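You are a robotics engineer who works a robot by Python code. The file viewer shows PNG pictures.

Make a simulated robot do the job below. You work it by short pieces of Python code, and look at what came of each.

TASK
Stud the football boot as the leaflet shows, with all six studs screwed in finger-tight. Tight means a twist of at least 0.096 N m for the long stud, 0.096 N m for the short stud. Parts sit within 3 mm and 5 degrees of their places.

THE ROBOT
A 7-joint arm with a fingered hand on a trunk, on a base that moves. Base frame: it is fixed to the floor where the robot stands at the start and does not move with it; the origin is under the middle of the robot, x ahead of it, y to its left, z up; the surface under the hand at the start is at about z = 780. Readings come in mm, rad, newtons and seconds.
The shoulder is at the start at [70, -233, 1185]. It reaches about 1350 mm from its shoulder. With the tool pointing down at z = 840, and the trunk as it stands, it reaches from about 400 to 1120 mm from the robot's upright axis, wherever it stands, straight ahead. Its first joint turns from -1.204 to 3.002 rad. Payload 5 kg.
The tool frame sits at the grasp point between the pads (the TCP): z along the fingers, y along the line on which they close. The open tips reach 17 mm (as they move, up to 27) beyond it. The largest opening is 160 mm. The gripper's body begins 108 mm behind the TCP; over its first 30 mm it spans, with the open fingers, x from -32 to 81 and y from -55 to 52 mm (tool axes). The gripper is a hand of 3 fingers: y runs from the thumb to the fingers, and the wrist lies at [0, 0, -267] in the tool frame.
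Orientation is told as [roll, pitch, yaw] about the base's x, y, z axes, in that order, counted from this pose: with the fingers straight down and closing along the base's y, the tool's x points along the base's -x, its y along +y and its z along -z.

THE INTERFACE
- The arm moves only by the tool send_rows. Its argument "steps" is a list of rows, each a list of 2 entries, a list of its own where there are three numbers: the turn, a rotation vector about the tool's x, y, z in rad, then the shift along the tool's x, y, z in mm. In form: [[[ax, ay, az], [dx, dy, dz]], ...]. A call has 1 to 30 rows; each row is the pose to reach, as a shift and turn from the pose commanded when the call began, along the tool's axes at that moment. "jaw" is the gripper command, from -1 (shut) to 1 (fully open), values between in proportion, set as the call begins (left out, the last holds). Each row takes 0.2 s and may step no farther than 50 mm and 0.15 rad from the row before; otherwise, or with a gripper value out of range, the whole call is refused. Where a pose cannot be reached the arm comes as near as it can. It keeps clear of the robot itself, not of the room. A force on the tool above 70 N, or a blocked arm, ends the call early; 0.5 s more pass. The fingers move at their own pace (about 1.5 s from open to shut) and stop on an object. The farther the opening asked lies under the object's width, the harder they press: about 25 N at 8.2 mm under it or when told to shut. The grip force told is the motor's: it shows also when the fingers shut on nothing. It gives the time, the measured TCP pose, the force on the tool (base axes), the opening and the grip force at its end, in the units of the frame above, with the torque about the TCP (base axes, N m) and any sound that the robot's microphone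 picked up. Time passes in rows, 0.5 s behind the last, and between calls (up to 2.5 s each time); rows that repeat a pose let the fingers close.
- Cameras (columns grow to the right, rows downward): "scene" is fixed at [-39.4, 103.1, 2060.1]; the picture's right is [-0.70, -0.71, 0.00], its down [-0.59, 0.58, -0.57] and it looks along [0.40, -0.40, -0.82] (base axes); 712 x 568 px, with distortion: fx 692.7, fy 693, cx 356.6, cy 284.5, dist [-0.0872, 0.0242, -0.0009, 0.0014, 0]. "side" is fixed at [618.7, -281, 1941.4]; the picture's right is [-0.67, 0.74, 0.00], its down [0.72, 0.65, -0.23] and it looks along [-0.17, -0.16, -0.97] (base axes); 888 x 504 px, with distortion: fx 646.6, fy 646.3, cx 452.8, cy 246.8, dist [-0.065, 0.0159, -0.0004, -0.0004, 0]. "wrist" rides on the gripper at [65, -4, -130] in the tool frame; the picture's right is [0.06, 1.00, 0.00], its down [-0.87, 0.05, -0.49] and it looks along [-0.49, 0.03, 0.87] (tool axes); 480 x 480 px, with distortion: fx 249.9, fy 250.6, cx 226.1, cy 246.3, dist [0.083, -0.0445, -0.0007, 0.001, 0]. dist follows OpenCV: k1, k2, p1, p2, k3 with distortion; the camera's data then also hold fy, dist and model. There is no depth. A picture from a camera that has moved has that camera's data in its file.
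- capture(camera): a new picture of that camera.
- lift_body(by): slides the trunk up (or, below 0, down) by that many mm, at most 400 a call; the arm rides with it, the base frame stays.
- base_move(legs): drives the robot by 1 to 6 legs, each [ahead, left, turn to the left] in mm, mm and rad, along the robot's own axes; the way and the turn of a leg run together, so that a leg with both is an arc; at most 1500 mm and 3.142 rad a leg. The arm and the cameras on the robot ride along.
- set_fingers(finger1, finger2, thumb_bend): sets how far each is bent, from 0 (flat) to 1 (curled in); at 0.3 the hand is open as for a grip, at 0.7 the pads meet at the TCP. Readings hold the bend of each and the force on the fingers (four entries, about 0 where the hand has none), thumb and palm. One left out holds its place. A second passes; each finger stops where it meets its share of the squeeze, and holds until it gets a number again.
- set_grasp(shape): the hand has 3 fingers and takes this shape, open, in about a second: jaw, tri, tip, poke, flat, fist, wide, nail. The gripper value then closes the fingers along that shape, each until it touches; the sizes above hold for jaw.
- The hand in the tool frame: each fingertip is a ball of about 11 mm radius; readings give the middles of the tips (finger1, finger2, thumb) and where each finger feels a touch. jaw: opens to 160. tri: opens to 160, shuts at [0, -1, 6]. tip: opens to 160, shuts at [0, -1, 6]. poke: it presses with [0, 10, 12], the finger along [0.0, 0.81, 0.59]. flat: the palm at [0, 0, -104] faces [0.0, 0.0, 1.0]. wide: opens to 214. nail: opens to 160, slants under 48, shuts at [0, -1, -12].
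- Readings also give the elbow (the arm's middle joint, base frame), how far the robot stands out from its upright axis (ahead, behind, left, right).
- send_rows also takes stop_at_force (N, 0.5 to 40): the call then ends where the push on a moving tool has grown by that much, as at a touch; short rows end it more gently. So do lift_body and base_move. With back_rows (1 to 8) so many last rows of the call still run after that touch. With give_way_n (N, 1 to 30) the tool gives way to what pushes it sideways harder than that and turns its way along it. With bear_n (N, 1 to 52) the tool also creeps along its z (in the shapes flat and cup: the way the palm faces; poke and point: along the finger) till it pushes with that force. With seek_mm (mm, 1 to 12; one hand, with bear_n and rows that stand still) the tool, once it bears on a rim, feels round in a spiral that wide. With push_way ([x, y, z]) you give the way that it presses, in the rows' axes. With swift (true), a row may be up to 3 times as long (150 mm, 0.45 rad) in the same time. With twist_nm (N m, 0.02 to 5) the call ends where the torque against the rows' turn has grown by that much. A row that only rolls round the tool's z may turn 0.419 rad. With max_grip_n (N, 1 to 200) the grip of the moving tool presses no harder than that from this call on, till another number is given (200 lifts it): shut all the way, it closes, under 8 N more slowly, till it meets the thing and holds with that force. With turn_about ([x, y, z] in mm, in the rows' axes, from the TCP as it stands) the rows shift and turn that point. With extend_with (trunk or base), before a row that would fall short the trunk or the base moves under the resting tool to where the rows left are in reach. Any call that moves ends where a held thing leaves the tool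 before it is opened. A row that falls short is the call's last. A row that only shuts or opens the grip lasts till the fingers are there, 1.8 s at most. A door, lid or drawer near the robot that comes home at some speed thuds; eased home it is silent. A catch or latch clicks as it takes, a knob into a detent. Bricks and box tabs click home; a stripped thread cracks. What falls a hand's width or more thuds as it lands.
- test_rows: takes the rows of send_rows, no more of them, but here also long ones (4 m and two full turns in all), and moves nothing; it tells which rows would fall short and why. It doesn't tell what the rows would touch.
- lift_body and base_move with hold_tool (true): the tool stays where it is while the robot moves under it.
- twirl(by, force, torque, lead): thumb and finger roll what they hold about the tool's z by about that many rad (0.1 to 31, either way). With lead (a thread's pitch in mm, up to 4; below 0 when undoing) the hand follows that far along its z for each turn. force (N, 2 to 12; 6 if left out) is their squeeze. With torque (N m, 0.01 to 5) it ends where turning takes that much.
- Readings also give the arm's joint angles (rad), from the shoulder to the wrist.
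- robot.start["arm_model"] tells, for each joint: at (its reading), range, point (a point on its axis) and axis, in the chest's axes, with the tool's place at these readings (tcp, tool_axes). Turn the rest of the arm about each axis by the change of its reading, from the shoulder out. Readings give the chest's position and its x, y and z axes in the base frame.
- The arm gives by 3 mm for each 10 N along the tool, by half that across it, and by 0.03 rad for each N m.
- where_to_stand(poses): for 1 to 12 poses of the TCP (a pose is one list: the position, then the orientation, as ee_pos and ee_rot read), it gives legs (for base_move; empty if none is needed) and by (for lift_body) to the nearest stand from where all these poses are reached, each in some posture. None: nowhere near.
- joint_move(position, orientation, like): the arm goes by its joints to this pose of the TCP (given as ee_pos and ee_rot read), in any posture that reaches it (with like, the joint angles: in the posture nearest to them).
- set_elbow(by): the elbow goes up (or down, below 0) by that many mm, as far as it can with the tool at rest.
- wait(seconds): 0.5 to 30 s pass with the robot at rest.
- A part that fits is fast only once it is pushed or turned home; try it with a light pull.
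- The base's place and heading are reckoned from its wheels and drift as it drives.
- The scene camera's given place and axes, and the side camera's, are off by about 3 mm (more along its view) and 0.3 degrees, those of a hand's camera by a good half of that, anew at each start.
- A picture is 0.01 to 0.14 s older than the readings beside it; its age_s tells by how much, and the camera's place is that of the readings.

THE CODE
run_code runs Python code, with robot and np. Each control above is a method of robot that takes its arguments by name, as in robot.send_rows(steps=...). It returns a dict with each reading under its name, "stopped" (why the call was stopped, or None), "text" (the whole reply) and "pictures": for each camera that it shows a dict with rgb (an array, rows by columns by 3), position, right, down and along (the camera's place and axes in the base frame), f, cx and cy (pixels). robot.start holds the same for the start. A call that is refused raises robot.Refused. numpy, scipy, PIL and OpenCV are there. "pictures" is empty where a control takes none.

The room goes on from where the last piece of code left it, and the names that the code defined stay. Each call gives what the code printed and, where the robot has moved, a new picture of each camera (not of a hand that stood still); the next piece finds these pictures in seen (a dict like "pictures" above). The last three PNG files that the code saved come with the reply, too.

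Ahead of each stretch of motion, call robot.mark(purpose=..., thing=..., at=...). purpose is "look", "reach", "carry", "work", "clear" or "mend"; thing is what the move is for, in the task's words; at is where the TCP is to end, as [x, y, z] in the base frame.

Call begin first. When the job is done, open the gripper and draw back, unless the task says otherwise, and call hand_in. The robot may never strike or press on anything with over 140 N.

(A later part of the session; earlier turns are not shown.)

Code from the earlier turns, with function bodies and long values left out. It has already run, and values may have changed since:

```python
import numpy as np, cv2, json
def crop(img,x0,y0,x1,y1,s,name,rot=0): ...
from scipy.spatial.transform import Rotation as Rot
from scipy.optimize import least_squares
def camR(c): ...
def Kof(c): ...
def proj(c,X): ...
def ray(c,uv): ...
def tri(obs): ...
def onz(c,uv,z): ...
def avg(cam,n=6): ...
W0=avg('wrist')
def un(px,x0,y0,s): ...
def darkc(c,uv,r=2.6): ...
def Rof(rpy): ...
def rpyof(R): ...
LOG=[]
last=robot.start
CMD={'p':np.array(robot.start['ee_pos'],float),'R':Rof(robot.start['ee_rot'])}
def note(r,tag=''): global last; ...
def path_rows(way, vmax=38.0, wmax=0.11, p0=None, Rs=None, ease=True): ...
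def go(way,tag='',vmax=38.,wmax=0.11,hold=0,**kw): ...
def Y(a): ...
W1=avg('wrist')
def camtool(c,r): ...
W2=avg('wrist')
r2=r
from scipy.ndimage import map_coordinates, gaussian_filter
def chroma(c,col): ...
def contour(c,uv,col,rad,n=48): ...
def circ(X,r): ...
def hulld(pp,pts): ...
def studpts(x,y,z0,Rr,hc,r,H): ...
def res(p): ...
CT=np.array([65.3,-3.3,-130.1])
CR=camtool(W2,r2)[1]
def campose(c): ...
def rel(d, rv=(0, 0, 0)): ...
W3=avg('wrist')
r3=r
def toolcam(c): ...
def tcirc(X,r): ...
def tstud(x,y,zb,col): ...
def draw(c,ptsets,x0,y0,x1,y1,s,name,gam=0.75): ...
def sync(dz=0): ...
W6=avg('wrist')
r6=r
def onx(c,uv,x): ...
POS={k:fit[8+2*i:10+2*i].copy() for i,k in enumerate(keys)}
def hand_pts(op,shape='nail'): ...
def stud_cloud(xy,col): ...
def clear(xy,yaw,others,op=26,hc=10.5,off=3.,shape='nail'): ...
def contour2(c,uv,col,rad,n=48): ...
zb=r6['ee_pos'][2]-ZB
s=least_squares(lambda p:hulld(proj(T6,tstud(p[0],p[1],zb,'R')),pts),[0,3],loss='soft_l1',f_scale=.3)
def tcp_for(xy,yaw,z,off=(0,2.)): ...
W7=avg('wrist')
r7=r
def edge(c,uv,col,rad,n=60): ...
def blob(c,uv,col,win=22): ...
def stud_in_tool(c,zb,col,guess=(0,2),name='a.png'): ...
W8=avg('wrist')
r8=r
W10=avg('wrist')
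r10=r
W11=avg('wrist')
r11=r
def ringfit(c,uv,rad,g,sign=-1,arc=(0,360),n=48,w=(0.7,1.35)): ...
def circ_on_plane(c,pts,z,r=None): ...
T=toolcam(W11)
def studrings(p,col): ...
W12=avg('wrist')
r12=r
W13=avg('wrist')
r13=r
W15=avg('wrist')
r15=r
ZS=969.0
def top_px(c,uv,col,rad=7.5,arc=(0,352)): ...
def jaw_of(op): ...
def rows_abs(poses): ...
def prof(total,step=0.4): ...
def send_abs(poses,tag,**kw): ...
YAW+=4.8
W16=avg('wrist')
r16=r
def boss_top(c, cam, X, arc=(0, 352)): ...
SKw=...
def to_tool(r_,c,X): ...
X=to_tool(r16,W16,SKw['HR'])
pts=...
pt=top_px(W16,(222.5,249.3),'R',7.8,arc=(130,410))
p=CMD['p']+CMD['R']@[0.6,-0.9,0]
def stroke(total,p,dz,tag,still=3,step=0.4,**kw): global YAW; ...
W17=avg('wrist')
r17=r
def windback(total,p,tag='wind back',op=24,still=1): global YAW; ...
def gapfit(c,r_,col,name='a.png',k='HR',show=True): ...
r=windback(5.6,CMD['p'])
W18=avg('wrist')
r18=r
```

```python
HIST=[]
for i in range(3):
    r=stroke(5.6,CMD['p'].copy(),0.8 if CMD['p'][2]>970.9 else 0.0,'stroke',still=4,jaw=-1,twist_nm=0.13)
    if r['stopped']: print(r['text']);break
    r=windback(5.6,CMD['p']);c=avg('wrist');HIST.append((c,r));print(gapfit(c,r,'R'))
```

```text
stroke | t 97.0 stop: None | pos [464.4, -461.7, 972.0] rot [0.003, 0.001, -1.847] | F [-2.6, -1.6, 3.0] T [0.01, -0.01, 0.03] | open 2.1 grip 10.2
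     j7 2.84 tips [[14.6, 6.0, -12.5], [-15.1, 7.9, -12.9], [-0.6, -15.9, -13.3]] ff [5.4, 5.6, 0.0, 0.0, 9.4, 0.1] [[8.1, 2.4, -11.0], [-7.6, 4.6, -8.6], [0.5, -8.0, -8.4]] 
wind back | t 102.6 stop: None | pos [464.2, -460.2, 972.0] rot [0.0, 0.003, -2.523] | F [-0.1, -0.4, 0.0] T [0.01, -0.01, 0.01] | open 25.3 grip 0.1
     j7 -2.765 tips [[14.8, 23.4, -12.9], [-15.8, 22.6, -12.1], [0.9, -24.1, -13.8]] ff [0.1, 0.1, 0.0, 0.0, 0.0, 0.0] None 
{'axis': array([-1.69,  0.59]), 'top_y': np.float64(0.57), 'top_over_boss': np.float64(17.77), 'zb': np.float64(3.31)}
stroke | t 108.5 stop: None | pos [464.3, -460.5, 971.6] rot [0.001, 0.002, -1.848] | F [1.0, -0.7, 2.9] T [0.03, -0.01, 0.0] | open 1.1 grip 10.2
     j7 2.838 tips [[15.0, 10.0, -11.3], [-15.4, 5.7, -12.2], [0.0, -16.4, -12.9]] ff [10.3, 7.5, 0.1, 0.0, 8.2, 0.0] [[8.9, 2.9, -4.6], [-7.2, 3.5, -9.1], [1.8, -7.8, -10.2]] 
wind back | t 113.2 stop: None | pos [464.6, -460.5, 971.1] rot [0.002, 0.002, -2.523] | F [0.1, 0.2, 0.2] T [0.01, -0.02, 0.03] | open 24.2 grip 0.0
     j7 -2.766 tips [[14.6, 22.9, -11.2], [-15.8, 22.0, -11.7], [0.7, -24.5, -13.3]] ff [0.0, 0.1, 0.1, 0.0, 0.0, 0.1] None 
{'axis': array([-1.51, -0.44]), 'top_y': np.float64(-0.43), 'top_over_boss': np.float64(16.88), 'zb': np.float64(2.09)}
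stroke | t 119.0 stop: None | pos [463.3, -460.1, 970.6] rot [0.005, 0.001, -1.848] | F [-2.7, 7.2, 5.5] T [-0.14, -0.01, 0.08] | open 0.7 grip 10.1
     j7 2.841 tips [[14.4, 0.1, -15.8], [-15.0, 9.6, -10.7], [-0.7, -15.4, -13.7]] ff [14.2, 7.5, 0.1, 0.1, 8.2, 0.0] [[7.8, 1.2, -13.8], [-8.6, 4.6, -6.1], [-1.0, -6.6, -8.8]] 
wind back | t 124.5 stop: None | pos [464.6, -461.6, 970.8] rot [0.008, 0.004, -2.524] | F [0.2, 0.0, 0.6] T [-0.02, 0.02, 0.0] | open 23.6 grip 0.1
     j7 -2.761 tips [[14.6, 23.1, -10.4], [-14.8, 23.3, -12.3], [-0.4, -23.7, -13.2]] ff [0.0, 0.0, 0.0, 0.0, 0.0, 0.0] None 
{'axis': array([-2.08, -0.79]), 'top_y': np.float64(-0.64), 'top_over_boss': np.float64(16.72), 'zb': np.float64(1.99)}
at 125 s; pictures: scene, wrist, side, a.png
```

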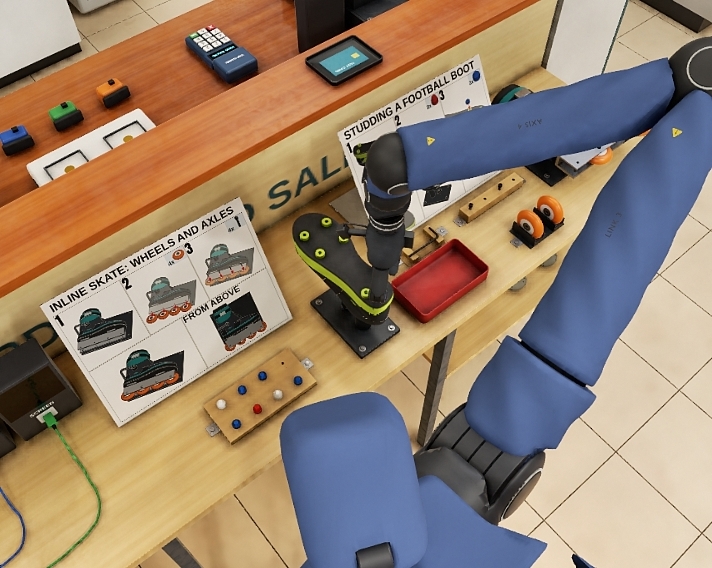

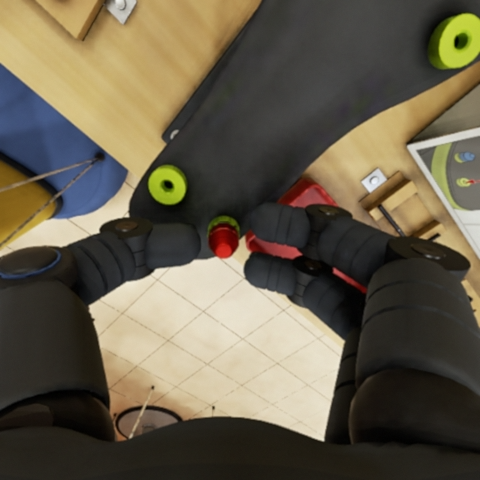

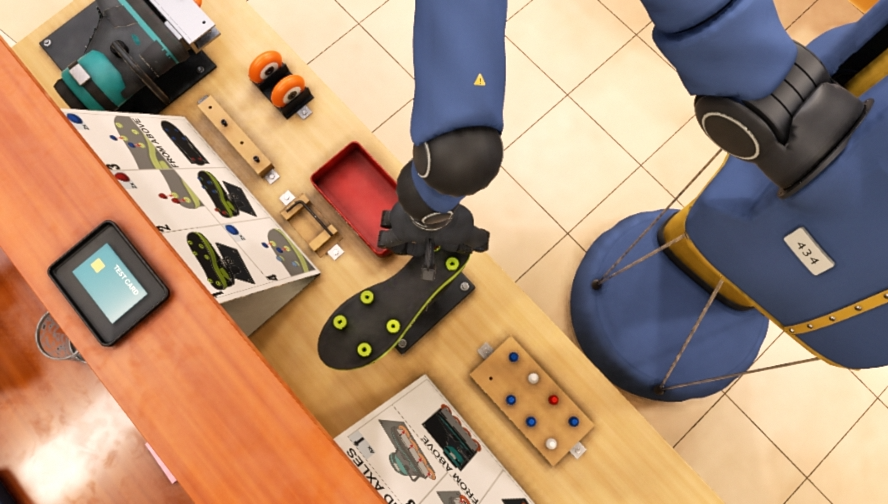

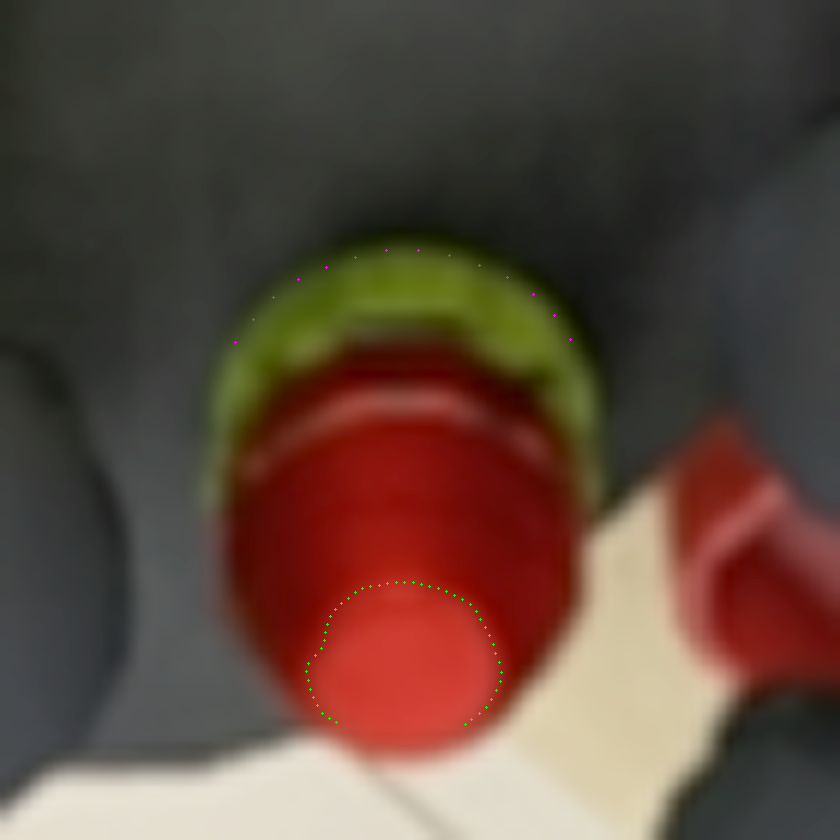

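```python
views={'W0':(W0,robot.start),'W1':(W1,[r for t,r in LOG if t=='over boot'][0]),'W2':(W2,r2),'W3':(W3,r3),'W6':(W6,r6),'W7':(W7,r7),'W8':(W8,r8),'W10':(W10,r10),'W11':(W11,r11),'W12':(W12,r12),'W13':(W13,r13),'W15':(W15,r15),'W16':(W16,r16),'W17':(W17,r17),'W18':(W18,r18),'H0':HIST[0],'H1':HIST[1],'H2':HIST[2]}
vis={'W0':['HR','HL','MR','TR'],'W1':list(SKw),'W11':['MR','ML','TR','TL'],'W12':['MR','ML','TR','TL'],'W13':['MR','ML','TR','TL'],'W15':['HL'],'W16':['HL','MR'],'W17':['HL','MR'],'W18':['HL','MR'],'H0':['HL','MR'],'H1':['HL','MR'],'H2':['HL','MR']}
OB=[]
for v,ks in vis.items():
    c=views[v][0]
    for k in ks:
        X=SKw[k].copy()
        for it in range(3):
            pts=boss_top(c,c,X,arc=(0,360))
            # keep the far side of the rim and the flanks, where the top meets the dark sole
            d=X[:2]-c['position'][:2];L=np.linalg.norm(d);Q=np.array([onz(c,p,ZS)[:2] for p in pts]);u=(Q-X[:2]);u/=np.linalg.norm(u,axis=1)[:,None]
            keep=(u@(d/L)>-0.25) if L>35 else np.ones(len(Q),bool)
            x,e=circ_on_plane(c,pts[keep],ZS);X[:2]=x[:2]
        OB.append((v,k,proj(c,X)[0]));print(v,k,x.round(2),round(e,2))
```

```text
W0 HR [ 464.34 -462.91    9.73] 0.09
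W0 HL [ 467.96 -422.51    9.83] 0.13
W0 MR [ 593.07 -483.75    9.85] 0.08
W0 TR [ 647.65 -487.95    9.99] 0.14
W1 HR [ 465.89 -462.05    9.78] 0.08
W1 HL [ 469.65 -420.94    9.82] 0.05
W1 MR [ 595.45 -482.51    9.73] 0.05
W1 ML [ 600.86 -422.33    9.87] 0.07
W1 TR [ 650.45 -486.59    9.83] 0.09
W1 TL [ 655.29 -430.49   10.  ] 0.12
W11 MR [ 595.3  -482.17    9.87] 0.1
W11 ML [ 600.79 -422.28    9.71] 0.09
W11 TR [ 650.6  -486.24    9.66] 0.12
W11 TL [ 654.82 -430.48    9.66] 0.2
W12 MR [ 596.6  -481.33    9.81] 0.13
W12 ML [ 602.6  -421.15    9.68] 0.08
W12 TR [ 651.74 -485.35    9.91] 0.17
W12 TL [ 656.88 -429.48    9.71] 0.25
W13 MR [ 596.36 -482.07    9.72] 0.09
W13 ML [ 601.78 -421.93    9.74] 0.11
W13 TR [ 651.21 -486.16    9.84] 0.11
W13 TL [ 656.53 -430.25    9.55] 0.21
W15 HL [ 468.57 -420.78    9.73] 0.06
W16 HL [ 465.36 -420.64    9.8 ] 0.03
W16 MR [ 592.93 -482.49    9.74] 0.03
W17 HL [ 466.46 -422.15    9.89] 0.2
W17 MR [ 592.81 -484.3     9.66] 0.06
W18 HL [ 466.43 -420.17    9.75] 0.04
W18 MR [ 593.1  -482.4     9.73] 0.56
H0 HL [ 465.81 -418.73    9.78] 0.03
H0 MR [ 594.77 -482.18    9.17] 1.03
H1 HL [ 466.03 -419.21    9.7 ] 0.04
H1 MR [ 596.65 -483.73    8.71] 1.13
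H2 HL [ 465.05 -419.23    9.8 ] 0.05
H2 MR [ 596.92 -484.74    8.6 ] 1.09
at 125 s; pictures: none, as the robot has not moved
```

```python
OB=[o for o in OB if not (o[1]=='MR' and o[0] in('W18','H0','H1','H2','W17'))]
OB2=[]
for v in ['W1','W2','W3','W6','W7','W8','W10','W11','W12']:
    c=views[v][0]
    for k in ['B1','B2','B3','B4','R2']:
        uv=proj(c,[*POS[k],799.5])[0]
        if not(20<uv[0]<462 and 20<uv[1]<206): continue
        try: uv,rad=blob(c,uv,k[0],win=min(30,int(480-uv[0]),int(uv[1])) if c['position'][2]<1050 else 12)
        except Exception as e: continue
        pts=edge(c,uv,k[0],rad);OB2.append((v,k,pts))
print([(a,b) for a,b,_ in OB2])
vk=list(views);bk=list(SKw);sk=['B1','B2','B3','B4','R2']
def base_pose(v):
    c,r_=views[v];pc,Rc=campose(c)
    R=Rot.from_matrix(np.array([Rc,Rof(r_['ee_rot'])])).mean().as_matrix()
    return (pc+np.array(r_['ee_pos']))/2,R
BP={v:base_pose(v) for v in vk}
def mkcam(c,p,R,ct,cr):
    d=dict(c);d['position']=p+R@ct;d['right'],d['down'],d['along']=cr@R.T;return d
def unpack(x):
    ct=CT+x[:3];cr=CR@Rot.from_rotvec(x[3:6]*1e-3).as_matrix();i=6
    zs=x[i];zb=x[i+1];dims=x[i+2:i+10];i+=10
    B={k:np.r_[x[i+2*j:i+2*j+2],zs] for j,k in enumerate(bk)};i+=12
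    S={k:x[i+2*j:i+2*j+2] for j,k in enumerate(sk)};i+=10
    dp=x[i:].reshape(-1,6)
    cams={v:mkcam(views[v][0],BP[v][0]+dp[j,:3],Rot.from_rotvec(dp[j,3:]*1e-3).as_matrix()@BP[v][1],ct,cr) for j,v in enumerate(vk)}
    return ct,cr,zs,zb,dims,B,S,dp,cams
def resid(x):
    ct,cr,zs,zb,dims,B,S,dp,cams=unpack(x);o=[x[:3]/1.7,x[3:6]/2.8,dp[:,:3].ravel()/0.55,dp[:,3:].ravel()/1.5,[(zb-794.0)/0.5],(dims-[8.7,7,4.2,16.5,8.7,6.5,4.1,12.5])/[1,1.5,.2,1.5,1,1.5,.2,1.5]]
    for v,k,uv in OB: o.append((proj(cams[v],B[k])[0]-uv)/0.2)
    for v,k,pts in OB2:
        d=dims[:4] if k[0]=='R' else dims[4:]
        o.append(hulld(proj(cams[v],studpts(*S[k],zb,*d)),pts)/1.2)
    return np.concatenate(o)
x0=np.r_[np.zeros(6),970,794,8.7,7,4.2,16.5,8.7,6.5,4.1,12.5,np.concatenate([SKw[k][:2] for k in bk]),np.concatenate([POS[k] for k in sk]),np.zeros(6*len(vk))]
s=least_squares(resid,x0,loss='soft_l1',max_nfev=25)
ct,cr,zs,zb,dims,B,S,dp,cams=unpack(s.x)
print('cam',s.x[:6],'zs',zs,'zb',zb,dims);print(B);print(S);print(dict(zip(vk,dp.round(1).tolist())))
print([(v,k,(proj(cams[v],B[k])[0]-uv).round(2).tolist()) for v,k,uv in OB])
```

```text
code21:15: RuntimeWarning: Mean of empty slice.
  yy,xx=np.nonzero(m); return np.array([xx.mean()+x0,yy.mean()+y0]),np.sqrt(m.sum()/np.pi)
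numpy/_core/_methods.py:144: RuntimeWarning: invalid value encountered in scalar divide
  ret = ret.dtype.type(ret / rcount)
Traceback (most recent call last):
  File "code37", line 11, in <module>
    pts=edge(c,uv,k[0],rad);OB2.append((v,k,pts))
  File "code21", line 8, in edge
    v=map_coordinates(g,[ys,xs],order=3,mode='nearest'); dv=-np.gradient(v)
                                                             ~~~~~~~~~~~^^^
ValueError: Shape of array too small to calculate a numerical gradient, at least (edge_order + 1) elements are required.
at 125 s; pictures: none, as the robot has not moved
```

```python
OB2=[]
for v in ['W1','W2','W3','W6','W7','W8','W10','W11','W12']:
    c=views[v][0]
    for k in ['B1','B2','B3','B4','R2']:
        uv=proj(c,[*POS[k],799.5])[0]
        if not(20<uv[0]<462 and 20<uv[1]<206): continue
        uv0=uv
        uv,rad=blob(c,uv,k[0],win=min(30,int(480-uv[0]),int(uv[1])) if c['position'][2]<1050 else 12)
        if not np.isfinite(uv).all() or np.linalg.norm(uv-uv0)>4: print('skip',v,k);continue
        pts=edge(c,uv,k[0],rad);OB2.append((v,k,pts))
print([(a,b) for a,b,_ in OB2])
vk=list(views);bk=list(SKw);sk=['B1','B2','B3','B4','R2']
def base_pose(v):
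    c,r_=views[v];pc,Rc=campose(c)
    R=Rot.from_matrix(np.array([Rc,Rof(r_['ee_rot'])])).mean().as_matrix()
    return (pc+np.array(r_['ee_pos']))/2,R
BP={v:base_pose(v) for v in vk}
def mkcam(c,p,R,ct,cr):
    d=dict(c);d['position']=p+R@ct;d['right'],d['down'],d['along']=cr@R.T;return d
def unpack(x):
    ct=CT+x[:3];cr=CR@Rot.from_rotvec(x[3:6]*1e-3).as_matrix();i=6
    zs=x[i];zb=x[i+1];dims=x[i+2:i+10];i+=10
    B={k:np.r_[x[i+2*j:i+2*j+2],zs] for j,k in enumerate(bk)};i+=12
    S={k:x[i+2*j:i+2*j+2] for j,k in enumerate(sk)};i+=10
    dp=x[i:].reshape(-1,6)
    cams={v:mkcam(views[v][0],BP[v][0]+dp[j,:3],Rot.from_rotvec(dp[j,3:]*1e-3).as_matrix()@BP[v][1],ct,cr) for j,v in enumerate(vk)}
    return ct,cr,zs,zb,dims,B,S,dp,cams
def resid(x):
    ct,cr,zs,zb,dims,B,S,dp,cams=unpack(x);o=[x[:3]/1.7,x[3:6]/2.8,dp[:,:3].ravel()/0.55,dp[:,3:].ravel()/1.5,[(zb-794.0)/0.5],(dims-[8.7,7,4.2,16.5,8.7,6.5,4.1,12.5])/[1,1.5,.2,1.5,1,1.5,.2,1.5]]
    for v,k,uv in OB: o.append((proj(cams[v],B[k])[0]-uv)/0.2)
    for v,k,pts in OB2:
        d=dims[:4] if k[0]=='R' else dims[4:]
        o.append(hulld(proj(cams[v],studpts(*S[k],zb,*d)),pts)/1.2)
    return np.concatenate(o)
x0=np.r_[np.zeros(6),970,794,8.7,7,4.2,16.5,8.7,6.5,4.1,12.5,np.concatenate([SKw[k][:2] for k in bk]),np.concatenate([POS[k] for k in sk]),np.zeros(6*len(vk))]
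s=least_squares(resid,x0,loss='soft_l1',max_nfev=20,diff_step=None)
ct,cr,zs,zb,dims,B,S,dp,cams=unpack(s.x)
print('cam',s.x[:6],'zs',zs,'zb',zb,dims);print(B);print(S);print(dict(zip(vk,dp.round(1).tolist())))
print([(v,k,(proj(cams[v],B[k])[0]-uv).round(2).tolist()) for v,k,uv in OB])
```

```text
skip W3 R2
skip W7 B1
skip W7 B2
skip W7 B3
skip W7 B4
skip W8 B1
skip W8 B2
skip W8 B3
skip W8 B4
skip W10 B3
[('W1', 'B1'), ('W1', 'B2'), ('W1', 'B3'), ('W1', 'B4'), ('W1', 'R2'), ('W2', 'B1'), ('W2', 'B4'), ('W2', 'R2'), ('W3', 'B1'), ('W6', 'B1'), ('W6', 'R2'), ('W10', 'B1'), ('W10', 'B2'), ('W11', 'B1'), ('W12', 'B1')]
cam [ 1.693  0.488  1.754  3.515  4.171 -1.102] zs 969.2070736492759 zb 794.1066492231901 [ 7.839  7.763  4.304 16.724  7.967  5.375  4.076 10.723]
{'HR': array([ 464.886, -460.816,  969.207]), 'HL': array([ 468.58 , -420.149,  969.207]), 'MR': array([ 593.62 , -481.18 ,  969.207]), 'ML': array([ 599.35 , -421.437,  969.207]), 'TR': array([ 648.559, -485.281,  969.207]), 'TL': array([ 653.748, -429.633,  969.207])}
{'B1': array([ 494.134, -252.948]), 'B2': array([ 551.97 , -208.478]), 'B3': array([ 556.682, -158.153]), 'B4': array([ 507.571, -103.98 ]), 'R2': array([ 502.883, -154.648])}
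{'W0': [-0.0, 0.4, 0.2, 0.8, -0.3, 0.8], 'W1': [-0.1, 0.2, 0.1, -1.8, -0.5, 0.5], 'W2': [-0.1, -0.3, 0.1, 0.2, 0.0, 0.0], 'W3': [-0.2, 0.5, -0.1, 0.0, -0.0, -0.1], 'W6': [0.4, -0.6, -0.1, -0.2, -0.2, 0.2], 'W7': [0.0, -0.0, -0.0, -0.0, -0.0, -0.0], 'W8': [0.0, 0.0, 0.0, -0.0, -0.0, -0.0], 'W10': [-0.3, 0.3, -0.7, -0.1, -0.0, -0.1], 'W11': [0.1, -0.3, 0.3, 1.6, -0.1, -1.1], 'W12': [-0.4, 0.0, -0.1, 0.1, 0.4, 0.1], 'W13': [0.3, 0.1, 0.2, -0.1, 0.0, 0.2], 'W15': [0.0, -0.8, 0.1, -0.0, -0.0, -0.0], 'W16': [0.1, 0.7, -0.3, -0.1, 0.0, -1.1], 'W17': [0.2, 0.2, -0.0, -0.0, -0.0, -0.0], 'W18': [-0.2, 0.8, 0.1, 0.0, 0.0, 0.1], 'H0': [-0.1, -0.6, 0.0, 0.0, 0.0, 0.0], 'H1': [-0.1, -0.6, 0.1, 0.0, -0.0, 0.0], 'H2': [0.6, -0.2, -0.2, -0.0, 0.0, -0.1]}
[('W0', 'HR', [-0.08, -0.01]), ('W0', 'HL', [0.04, 0.01]), ('W0', 'MR', [0.08, -0.04]), ('W0', 'TR', [0.03, 0.06]), ('W1', 'HR', [0.06, -0.01]), ('W1', 'HL', [-0.06, -0.1]), ('W1', 'MR', [0.09, -0.07]), ('W1', 'ML', [0.01, 0.14]), ('W1', 'TR', [0.09, -0.02]), ('W1', 'TL', [-0.06, 0.16]), ('W11', 'MR', [-0.09, 0.12]), ('W11', 'ML', [0.02, -0.06]), ('W11', 'TR', [-0.02, -0.19]), ('W11', 'TL', [0.0, 0.06]), ('W12', 'MR', [0.0, 0.13]), ('W12', 'ML', [0.01, -0.22]), ('W12', 'TR', [-0.08, 0.05]), ('W12', 'TL', [0.03, -0.07]), ('W13', 'MR', [0.03, 0.01]), ('W13', 'ML', [-0.04, 0.1]), ('W13', 'TR', [0.0, 0.07]), ('W13', 'TL', [0.02, -0.16]), ('W15', 'HL', [-0.02, 0.03]), ('W16', 'HL', [-0.03, -0.09]), ('W16', 'MR', [0.01, 0.04]), ('W17', 'HL', [0.01, -0.01]), ('W18', 'HL', [-0.03, -0.01]), ('H0', 'HL', [0.02, 0.02]), ('H1', 'HL', [0.02, 0.02]), ('H2', 'HL', [0.03, -0.02])]
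at 125 s; pictures: none, as the robot has not moved
```

```python
CT0,CR0=CT.copy(),CR.copy()
CTn,CRn=ct.copy(),cr.copy();SKw={k:B[k].copy() for k in B};ZS=zs;ZB=zb
for k in S: POS[k]=S[k].copy()
def find_top(c,cam,axis_pt,up,col,hr=(8,28)):
    f=c['fl'];best=None
    for h in np.arange(hr[0],hr[1],0.5):
        uv=proj(cam,axis_pt+up*h)[0];yy,xx=np.mgrid[int(uv[1])-9:int(uv[1])+10,int(uv[0])-9:int(uv[0])+10]
        m=np.hypot(xx-uv[0],yy-uv[1])<6.3
        v=(f[...,0]-f[...,1] if col=='R' else f[...,2]-f[...,0])[yy,xx][m].mean()
        if best is None or v>best[0]: best=(v,uv,h)
    return best
for v in ['W13','W15','W16','W17','W18','H0','H1','H2']:
    c=views[v][0];cam=cams[v];b=find_top(c,cam,SKw['HR'],np.array([0,0,1.]),'R')
    pt=top_px(c,b[1],'R',7.7,arc=(140,400))
    def rs(p): 
        Q=np.array([onz(cam,q,p[0])[:2] for q in pt]);return np.linalg.norm(Q-SKw['HR'][:2],axis=1)-p[1]
    s2=least_squares(rs,[ZS+b[2],4.1],loss='soft_l1',f_scale=.2)
    j=vk.index(v);p=BP[v][0]+dp[j,:3]
    print(v,'top over boss',round(s2.x[0]-ZS,2),'r',round(s2.x[1],2),'TCP',p,'axis in tool',BP[v][1].T@(SKw['HR']-p))
c=HIST[2][0];cam=cams['H2'];x,y=SKw['HR'][:2]
draw(c,[(proj(cam,circ([x,y,ZS],9.8)),(0,255,255)),(proj(cam,circ([x,y,ZS-6],9.8)),(0,0,255)),(proj(cam,studpts(x,y,ZS+2,8.3,7,4.2,16.7)),(255,255,255))],190,195,260,265,14,'a.png')
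crop(c['rgb'],200,205,250,265,18,'b.png')
Sx=avg('scene');crop(Sx['rgb'],355,255,415,315,16,'c.png')
```

```text
W13 top over boss 20.59 r 4.28 TCP [ 465.655 -463.065  976.641] axis in tool [0.759 2.273 7.427]
W15 top over boss 20.68 r 4.04 TCP [ 462.339 -461.079  979.496] axis in tool [-1.09   2.469 10.253]
W16 top over boss 19.68 r 4.13 TCP [ 464.498 -461.692  973.881] axis in tool [ 0.792 -0.504  4.678]
W17 top over boss 19.54 r 4.19 TCP [ 463.695 -461.021  973.048] axis in tool [0.539 1.076 3.842]
W18 top over boss 19.01 r 4.11 TCP [ 464.347 -460.417  972.877] axis in tool [0.187 0.626 3.673]
H0 top over boss 18.29 r 4.14 TCP [ 463.471 -460.118  972.347] axis in tool [0.739 1.383 3.145]
H1 top over boss 17.2 r 4.13 TCP [ 463.9   -460.883  971.137] axis in tool [0.837 0.514 1.934]
H2 top over boss 17.24 r 4.15 TCP [ 464.505 -461.073  970.82 ] axis in tool [ 0.453 -0.002  1.615]
at 125 s; pictures: a.png, b.png, c.png
```

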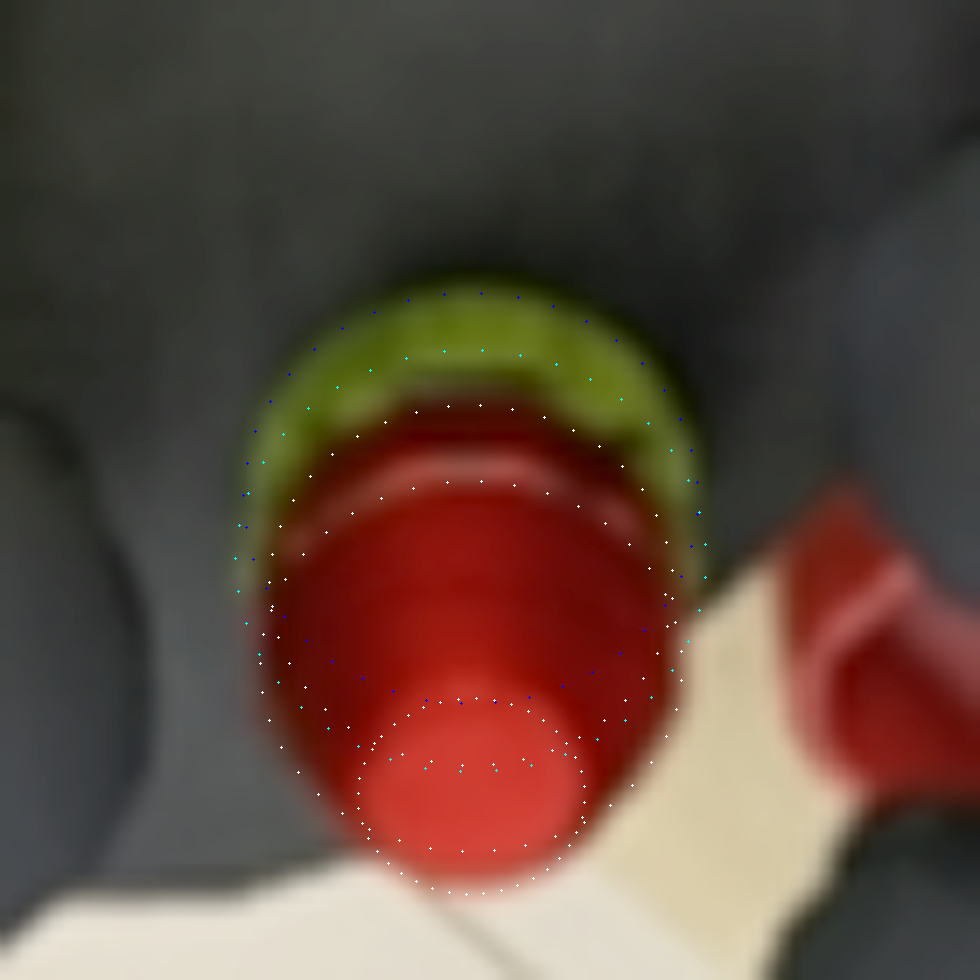

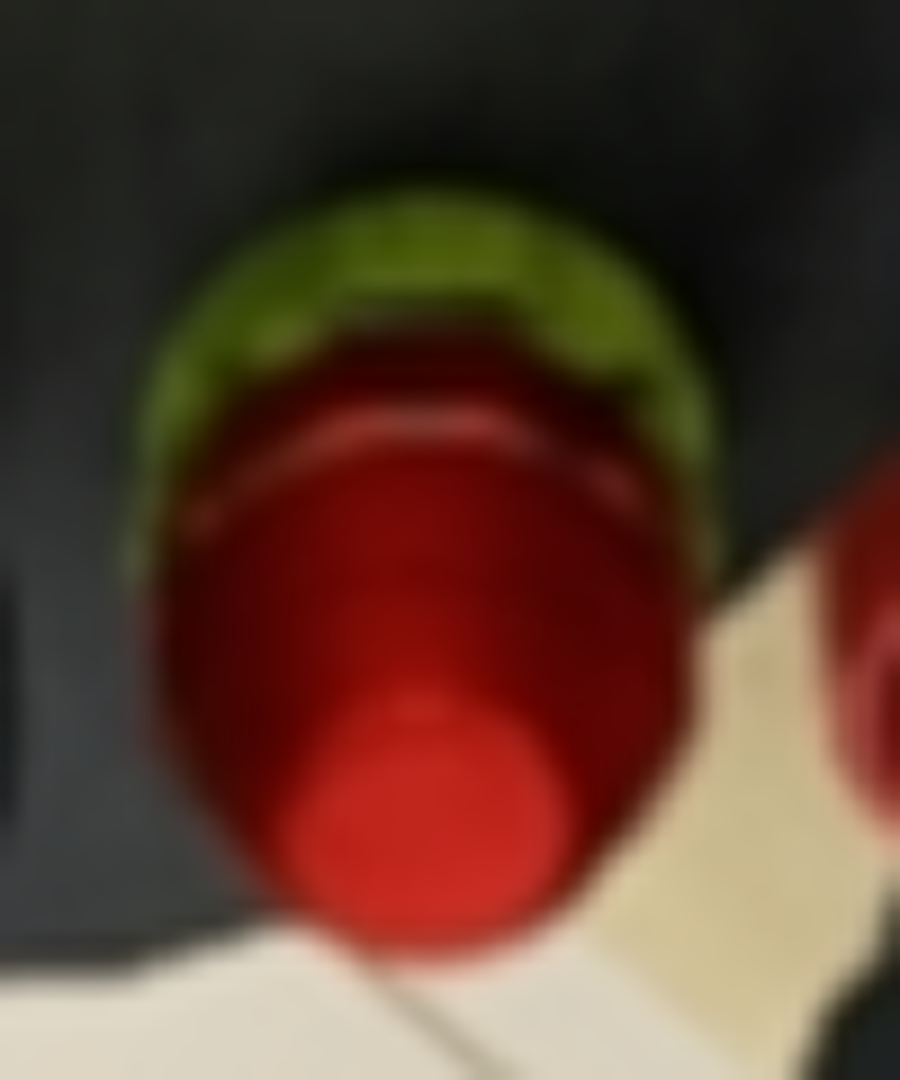

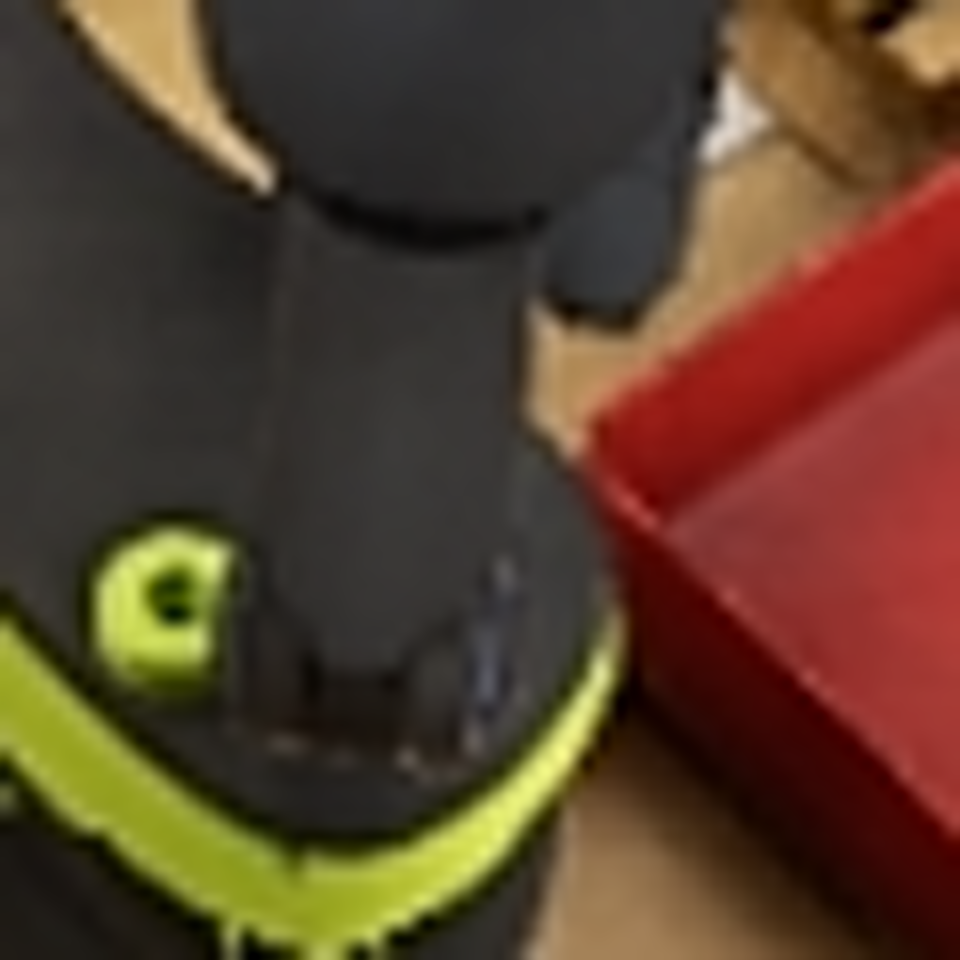

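```python
def axis_poses(ax,z,yaws,off=(0,2.)):
    return [(np.array([ax[0],ax[1],z])-Y(y)@[off[0],off[1],0],Y(y)) for y in yaws]
def tz_axis(r,off=(0,2.)):
    a=Rof(r['ee_rot'])@[off[0],off[1],0]*1e-3
    return r['ft_torque'][2]-np.cross(a,r['wrist_force'])[2]
AX=CMD['p'][:2]+(CMD['R']@[0.3,0,0])[:2];zt=CMD['p'][2]-0.4
r=send_abs(axis_poses(AX,zt,[YAW]*7),'firm grip',jaw=-1,max_grip_n=20);print(tz_axis(r))
j0=r['joint angles'][6]
r=send_abs(axis_poses(AX,zt,YAW-0.04*np.arange(1,16)),'tighten',twist_nm=0.14);print(r['text'],tz_axis(r))
YAW-=r['joint angles'][6]-j0
c=avg('wrist');crop(c['rgb'],180,190,280,280,10,'a.png')
```

```text
firm grip | t 126.1 stop: None | pos [463.0, -459.3, 970.3] rot [0.008, 0.006, -2.528] | F [1.7, -1.3, 0.1] T [0.02, -0.05, -0.01] | open 4.3 grip 13.1
     j7 -2.749 tips [[14.9, 13.2, -10.9], [-14.2, 11.3, -13.1], [0.2, -15.8, -13.3]] ff [8.9, 6.1, 0.1, 0.0, 10.9, 0.0] [[9.0, 6.4, -3.8], [-9.5, 3.4, -5.1], [0.6, -7.2, -8.3]] 
-0.011282840642550699
tighten | t 127.4 stop: stopped in row 4: the torque grew by the amount asked; the commanded pose is now the measured one | pos [463.4, -459.2, 970.5] rot [0.006, 0.005, -2.625] | F [-0.2, 1.0, 2.3] T [-0.04, -0.07, 0.06] | open 3.4 grip 19.8
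     j7 -2.656 tips [[14.5, 12.2, -10.8], [-14.2, 11.3, -13.1], [0.2, -16.1, -13.2]] ff [18.6, 14.7, 0.0, 0.0, 18.5, 0.0] [[8.0, 4.1, -1.8], [-8.8, 4.2, -3.2], [0.1, -6.8, -8.3]] 
t: 127.4
ee_pos: [463.4, -459.2, 970.5]
ee_rot: [0.006, 0.005, -2.625]
wrist_force: [-0.2, 1.0, 2.3]
ft_torque: [-0.04, -0.07, 0.06]
opening: 3.4
finger_force: 19.8
shape: nail
bend: [0.74, 0.74, 0.59]
finger forces: [18.6, 14.7, 0.0, 0.0, 18.5, 0.0]
fingertips: [[14.5, 12.2, -10.8], [-14.2, 11.3, -13.1], [0.2, -16.1, -13.2]]
touch: [[8.0, 4.1, -1.8], [-8.8, 4.2, -3.2], [0.1, -6.8, -8.3]]
joint angles: [-0.098, 2.175, 0.094, 2.419, -1.082, 0.356, -2.656]
elbow: [139.0, -690.5, 1500.7]
joints allow a turn about the tool's z of: [5.585, -0.349]
trunk travel left (down, up): [-574.0, 366.0]
robot x, y, heading: [2.4, 1.6, -0.001]
stands out: [543.0, 280.0, 280.0, 803.0]
chest position: [2.9, -5.6, 1182.7]
chest axes: [[1.0, 0.0, -0.002], [0.0, 1.0, 0.005], [0.002, -0.005, 1.0]]
stopped in row 4: the torque grew by the amount asked; the commanded pose is now the measured one 0.05936003189289451
at 127 s; pictures: scene, wrist, side, a.png
```

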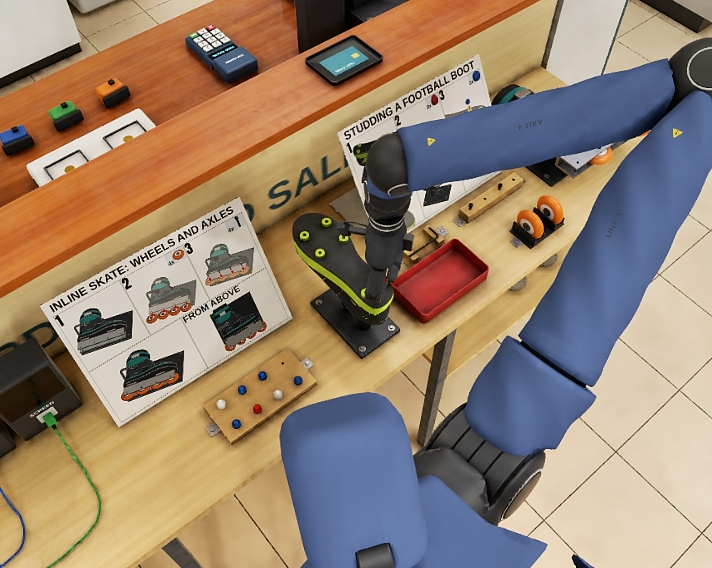

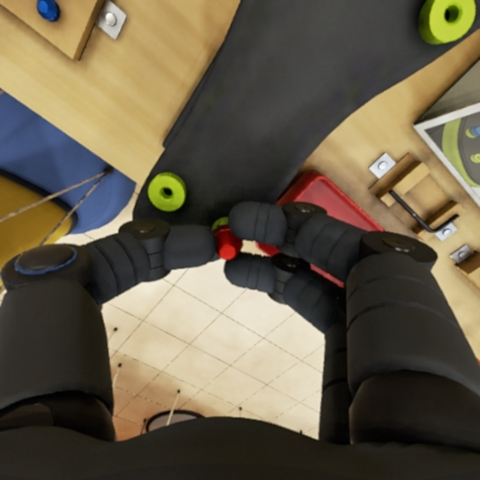

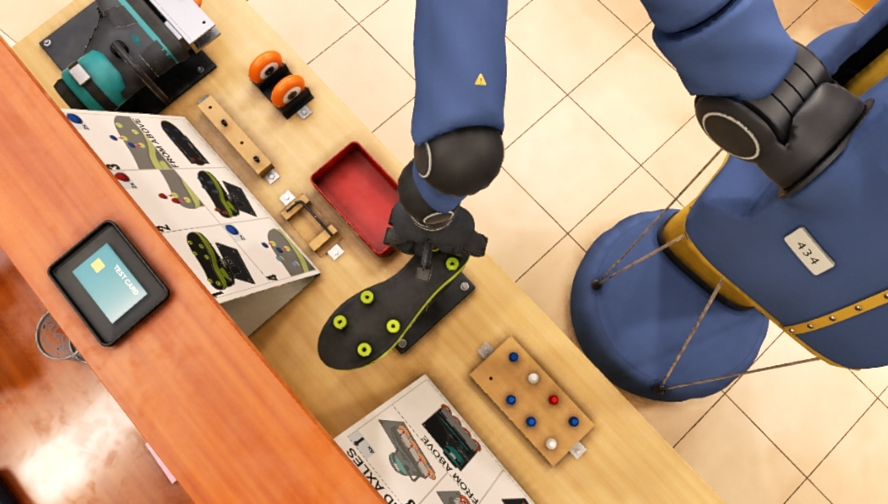

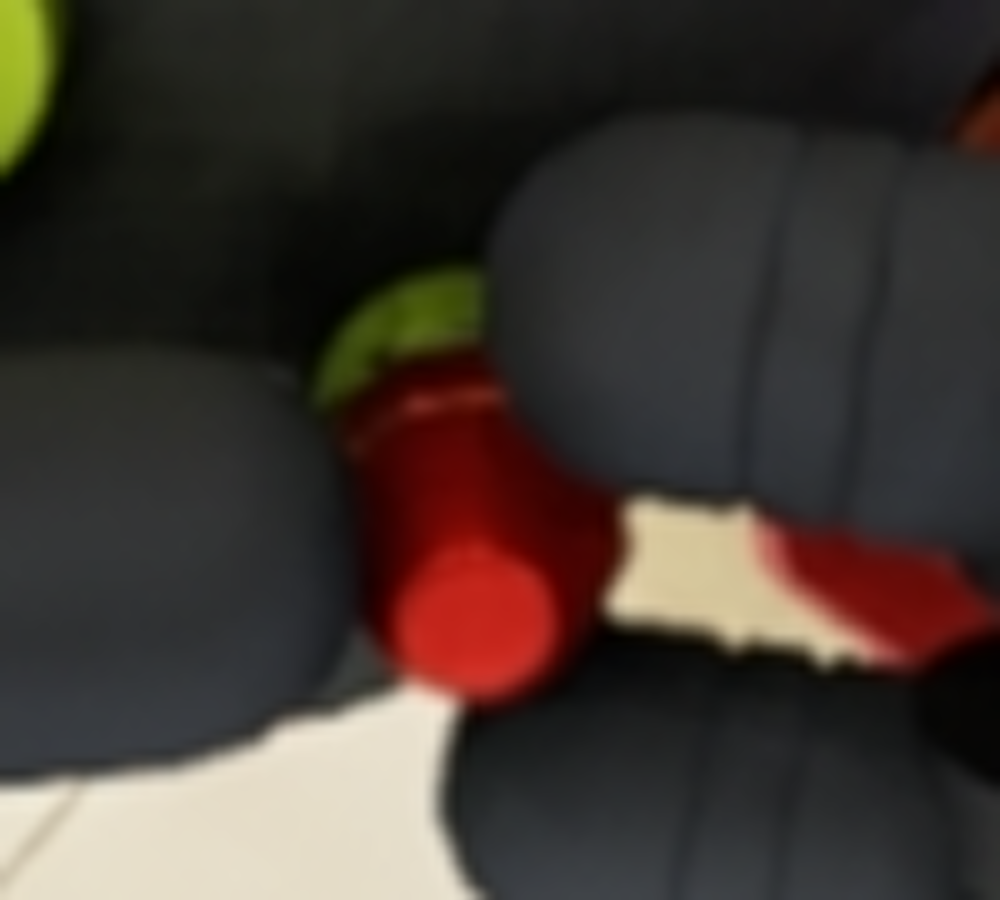

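```python
zt2=971.5
CMD['p']=np.array([*(AX-(Y(YAW)@[0,2,0])[:2]),zt]);CMD['R']=Y(YAW)
r=send_abs(axis_poses(AX,zt,[YAW])+axis_poses(AX,zt2,[YAW]),'ease',jaw=jaw_of(14))
r=send_abs(axis_poses(AX,zt2,[YAW]*7),'firm grip',jaw=-1,max_grip_n=20);print(tz_axis(r))
j0=r['joint angles'][6]
r=send_abs(axis_poses(AX,zt2,YAW-0.04*np.arange(1,16)),'tighten',twist_nm=0.16);print(r['text'],tz_axis(r))
YAW-=r['joint angles'][6]-j0
c=avg('wrist');crop(c['rgb'],180,190,280,280,10,'a.png')
```

```text
ease | t 129.0 stop: None | pos [463.0, -458.6, 971.4] rot [0.002, 0.009, -2.627] | F [0.5, -0.2, -0.8] T [0.0, 0.0, -0.01] | open 14.7 grip 0.1
     j7 -2.653 tips [[15.2, 17.9, -11.7], [-15.0, 18.5, -12.6], [0.1, -18.9, -12.6]] ff [0.0, 0.0, 0.0, 0.0, 0.0, 0.1] None 
firm grip | t 131.2 stop: None | pos [462.8, -458.2, 971.5] rot [0.002, 0.009, -2.627] | F [-1.3, 2.3, 1.6] T [-0.02, -0.01, 0.01] | open 1.9 grip 20.2
     j7 -2.653 tips [[14.4, 10.1, -11.6], [-15.2, 7.9, -13.9], [0.2, -13.2, -12.8]] ff [10.6, 9.8, 0.0, 0.0, 15.7, 0.1] [[8.0, 6.1, -7.3], [-6.8, 6.7, -9.9], [0.3, -5.9, -5.9]] 
0.00999934827643955
tighten | t 136.2 stop: None | pos [464.4, -458.4, 972.6] rot [0.0, -0.001, 3.057] | F [1.7, 6.8, 2.6] T [0.01, 0.08, 0.17] | open 0.0 grip 20.1
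     j7 -2.054 tips [[15.0, 5.3, -14.8], [-15.3, 7.4, -15.5], [-0.1, -13.5, -14.4]] ff [16.4, 9.5, 0.0, 0.0, 16.7, 0.1] [[8.0, 3.3, -9.7], [-6.8, 4.1, -9.8], [0.4, -4.5, -5.0]] 
t: 136.2
ee_pos: [464.4, -458.4, 972.6]
ee_rot: [0.0, -0.001, 3.057]
wrist_force: [1.7, 6.8, 2.6]
ft_torque: [0.01, 0.08, 0.17]
opening: 0.0
finger_force: 20.1
shape: nail
bend: [0.76, 0.76, 0.86]
finger forces: [16.4, 9.5, 0.0, 0.0, 16.7, 0.1]
fingertips: [[15.0, 5.3, -14.8], [-15.3, 7.4, -15.5], [-0.1, -13.5, -14.4]]
touch: [[8.0, 3.3, -9.7], [-6.8, 4.1, -9.8], [0.4, -4.5, -5.0]]
joint angles: [-0.106, 2.171, 0.112, 2.416, -1.094, 0.365, -2.054]
elbow: [142.0, -692.8, 1498.6]
joints allow a turn about the tool's z of: [5.061, -0.873]
trunk travel left (down, up): [-574.0, 366.0]
robot x, y, heading: [2.4, 1.6, -0.001]
stands out: [555.0, 280.0, 280.0, 803.0]
chest position: [2.4, -4.7, 1182.9]
chest axes: [[1.0, 0.0001, -0.0022], [-0.0001, 1.0, 0.0045], [0.0022, -0.0045, 1.0]] 0.167761246286531
at 136 s; pictures: scene, wrist, side, a.png
```

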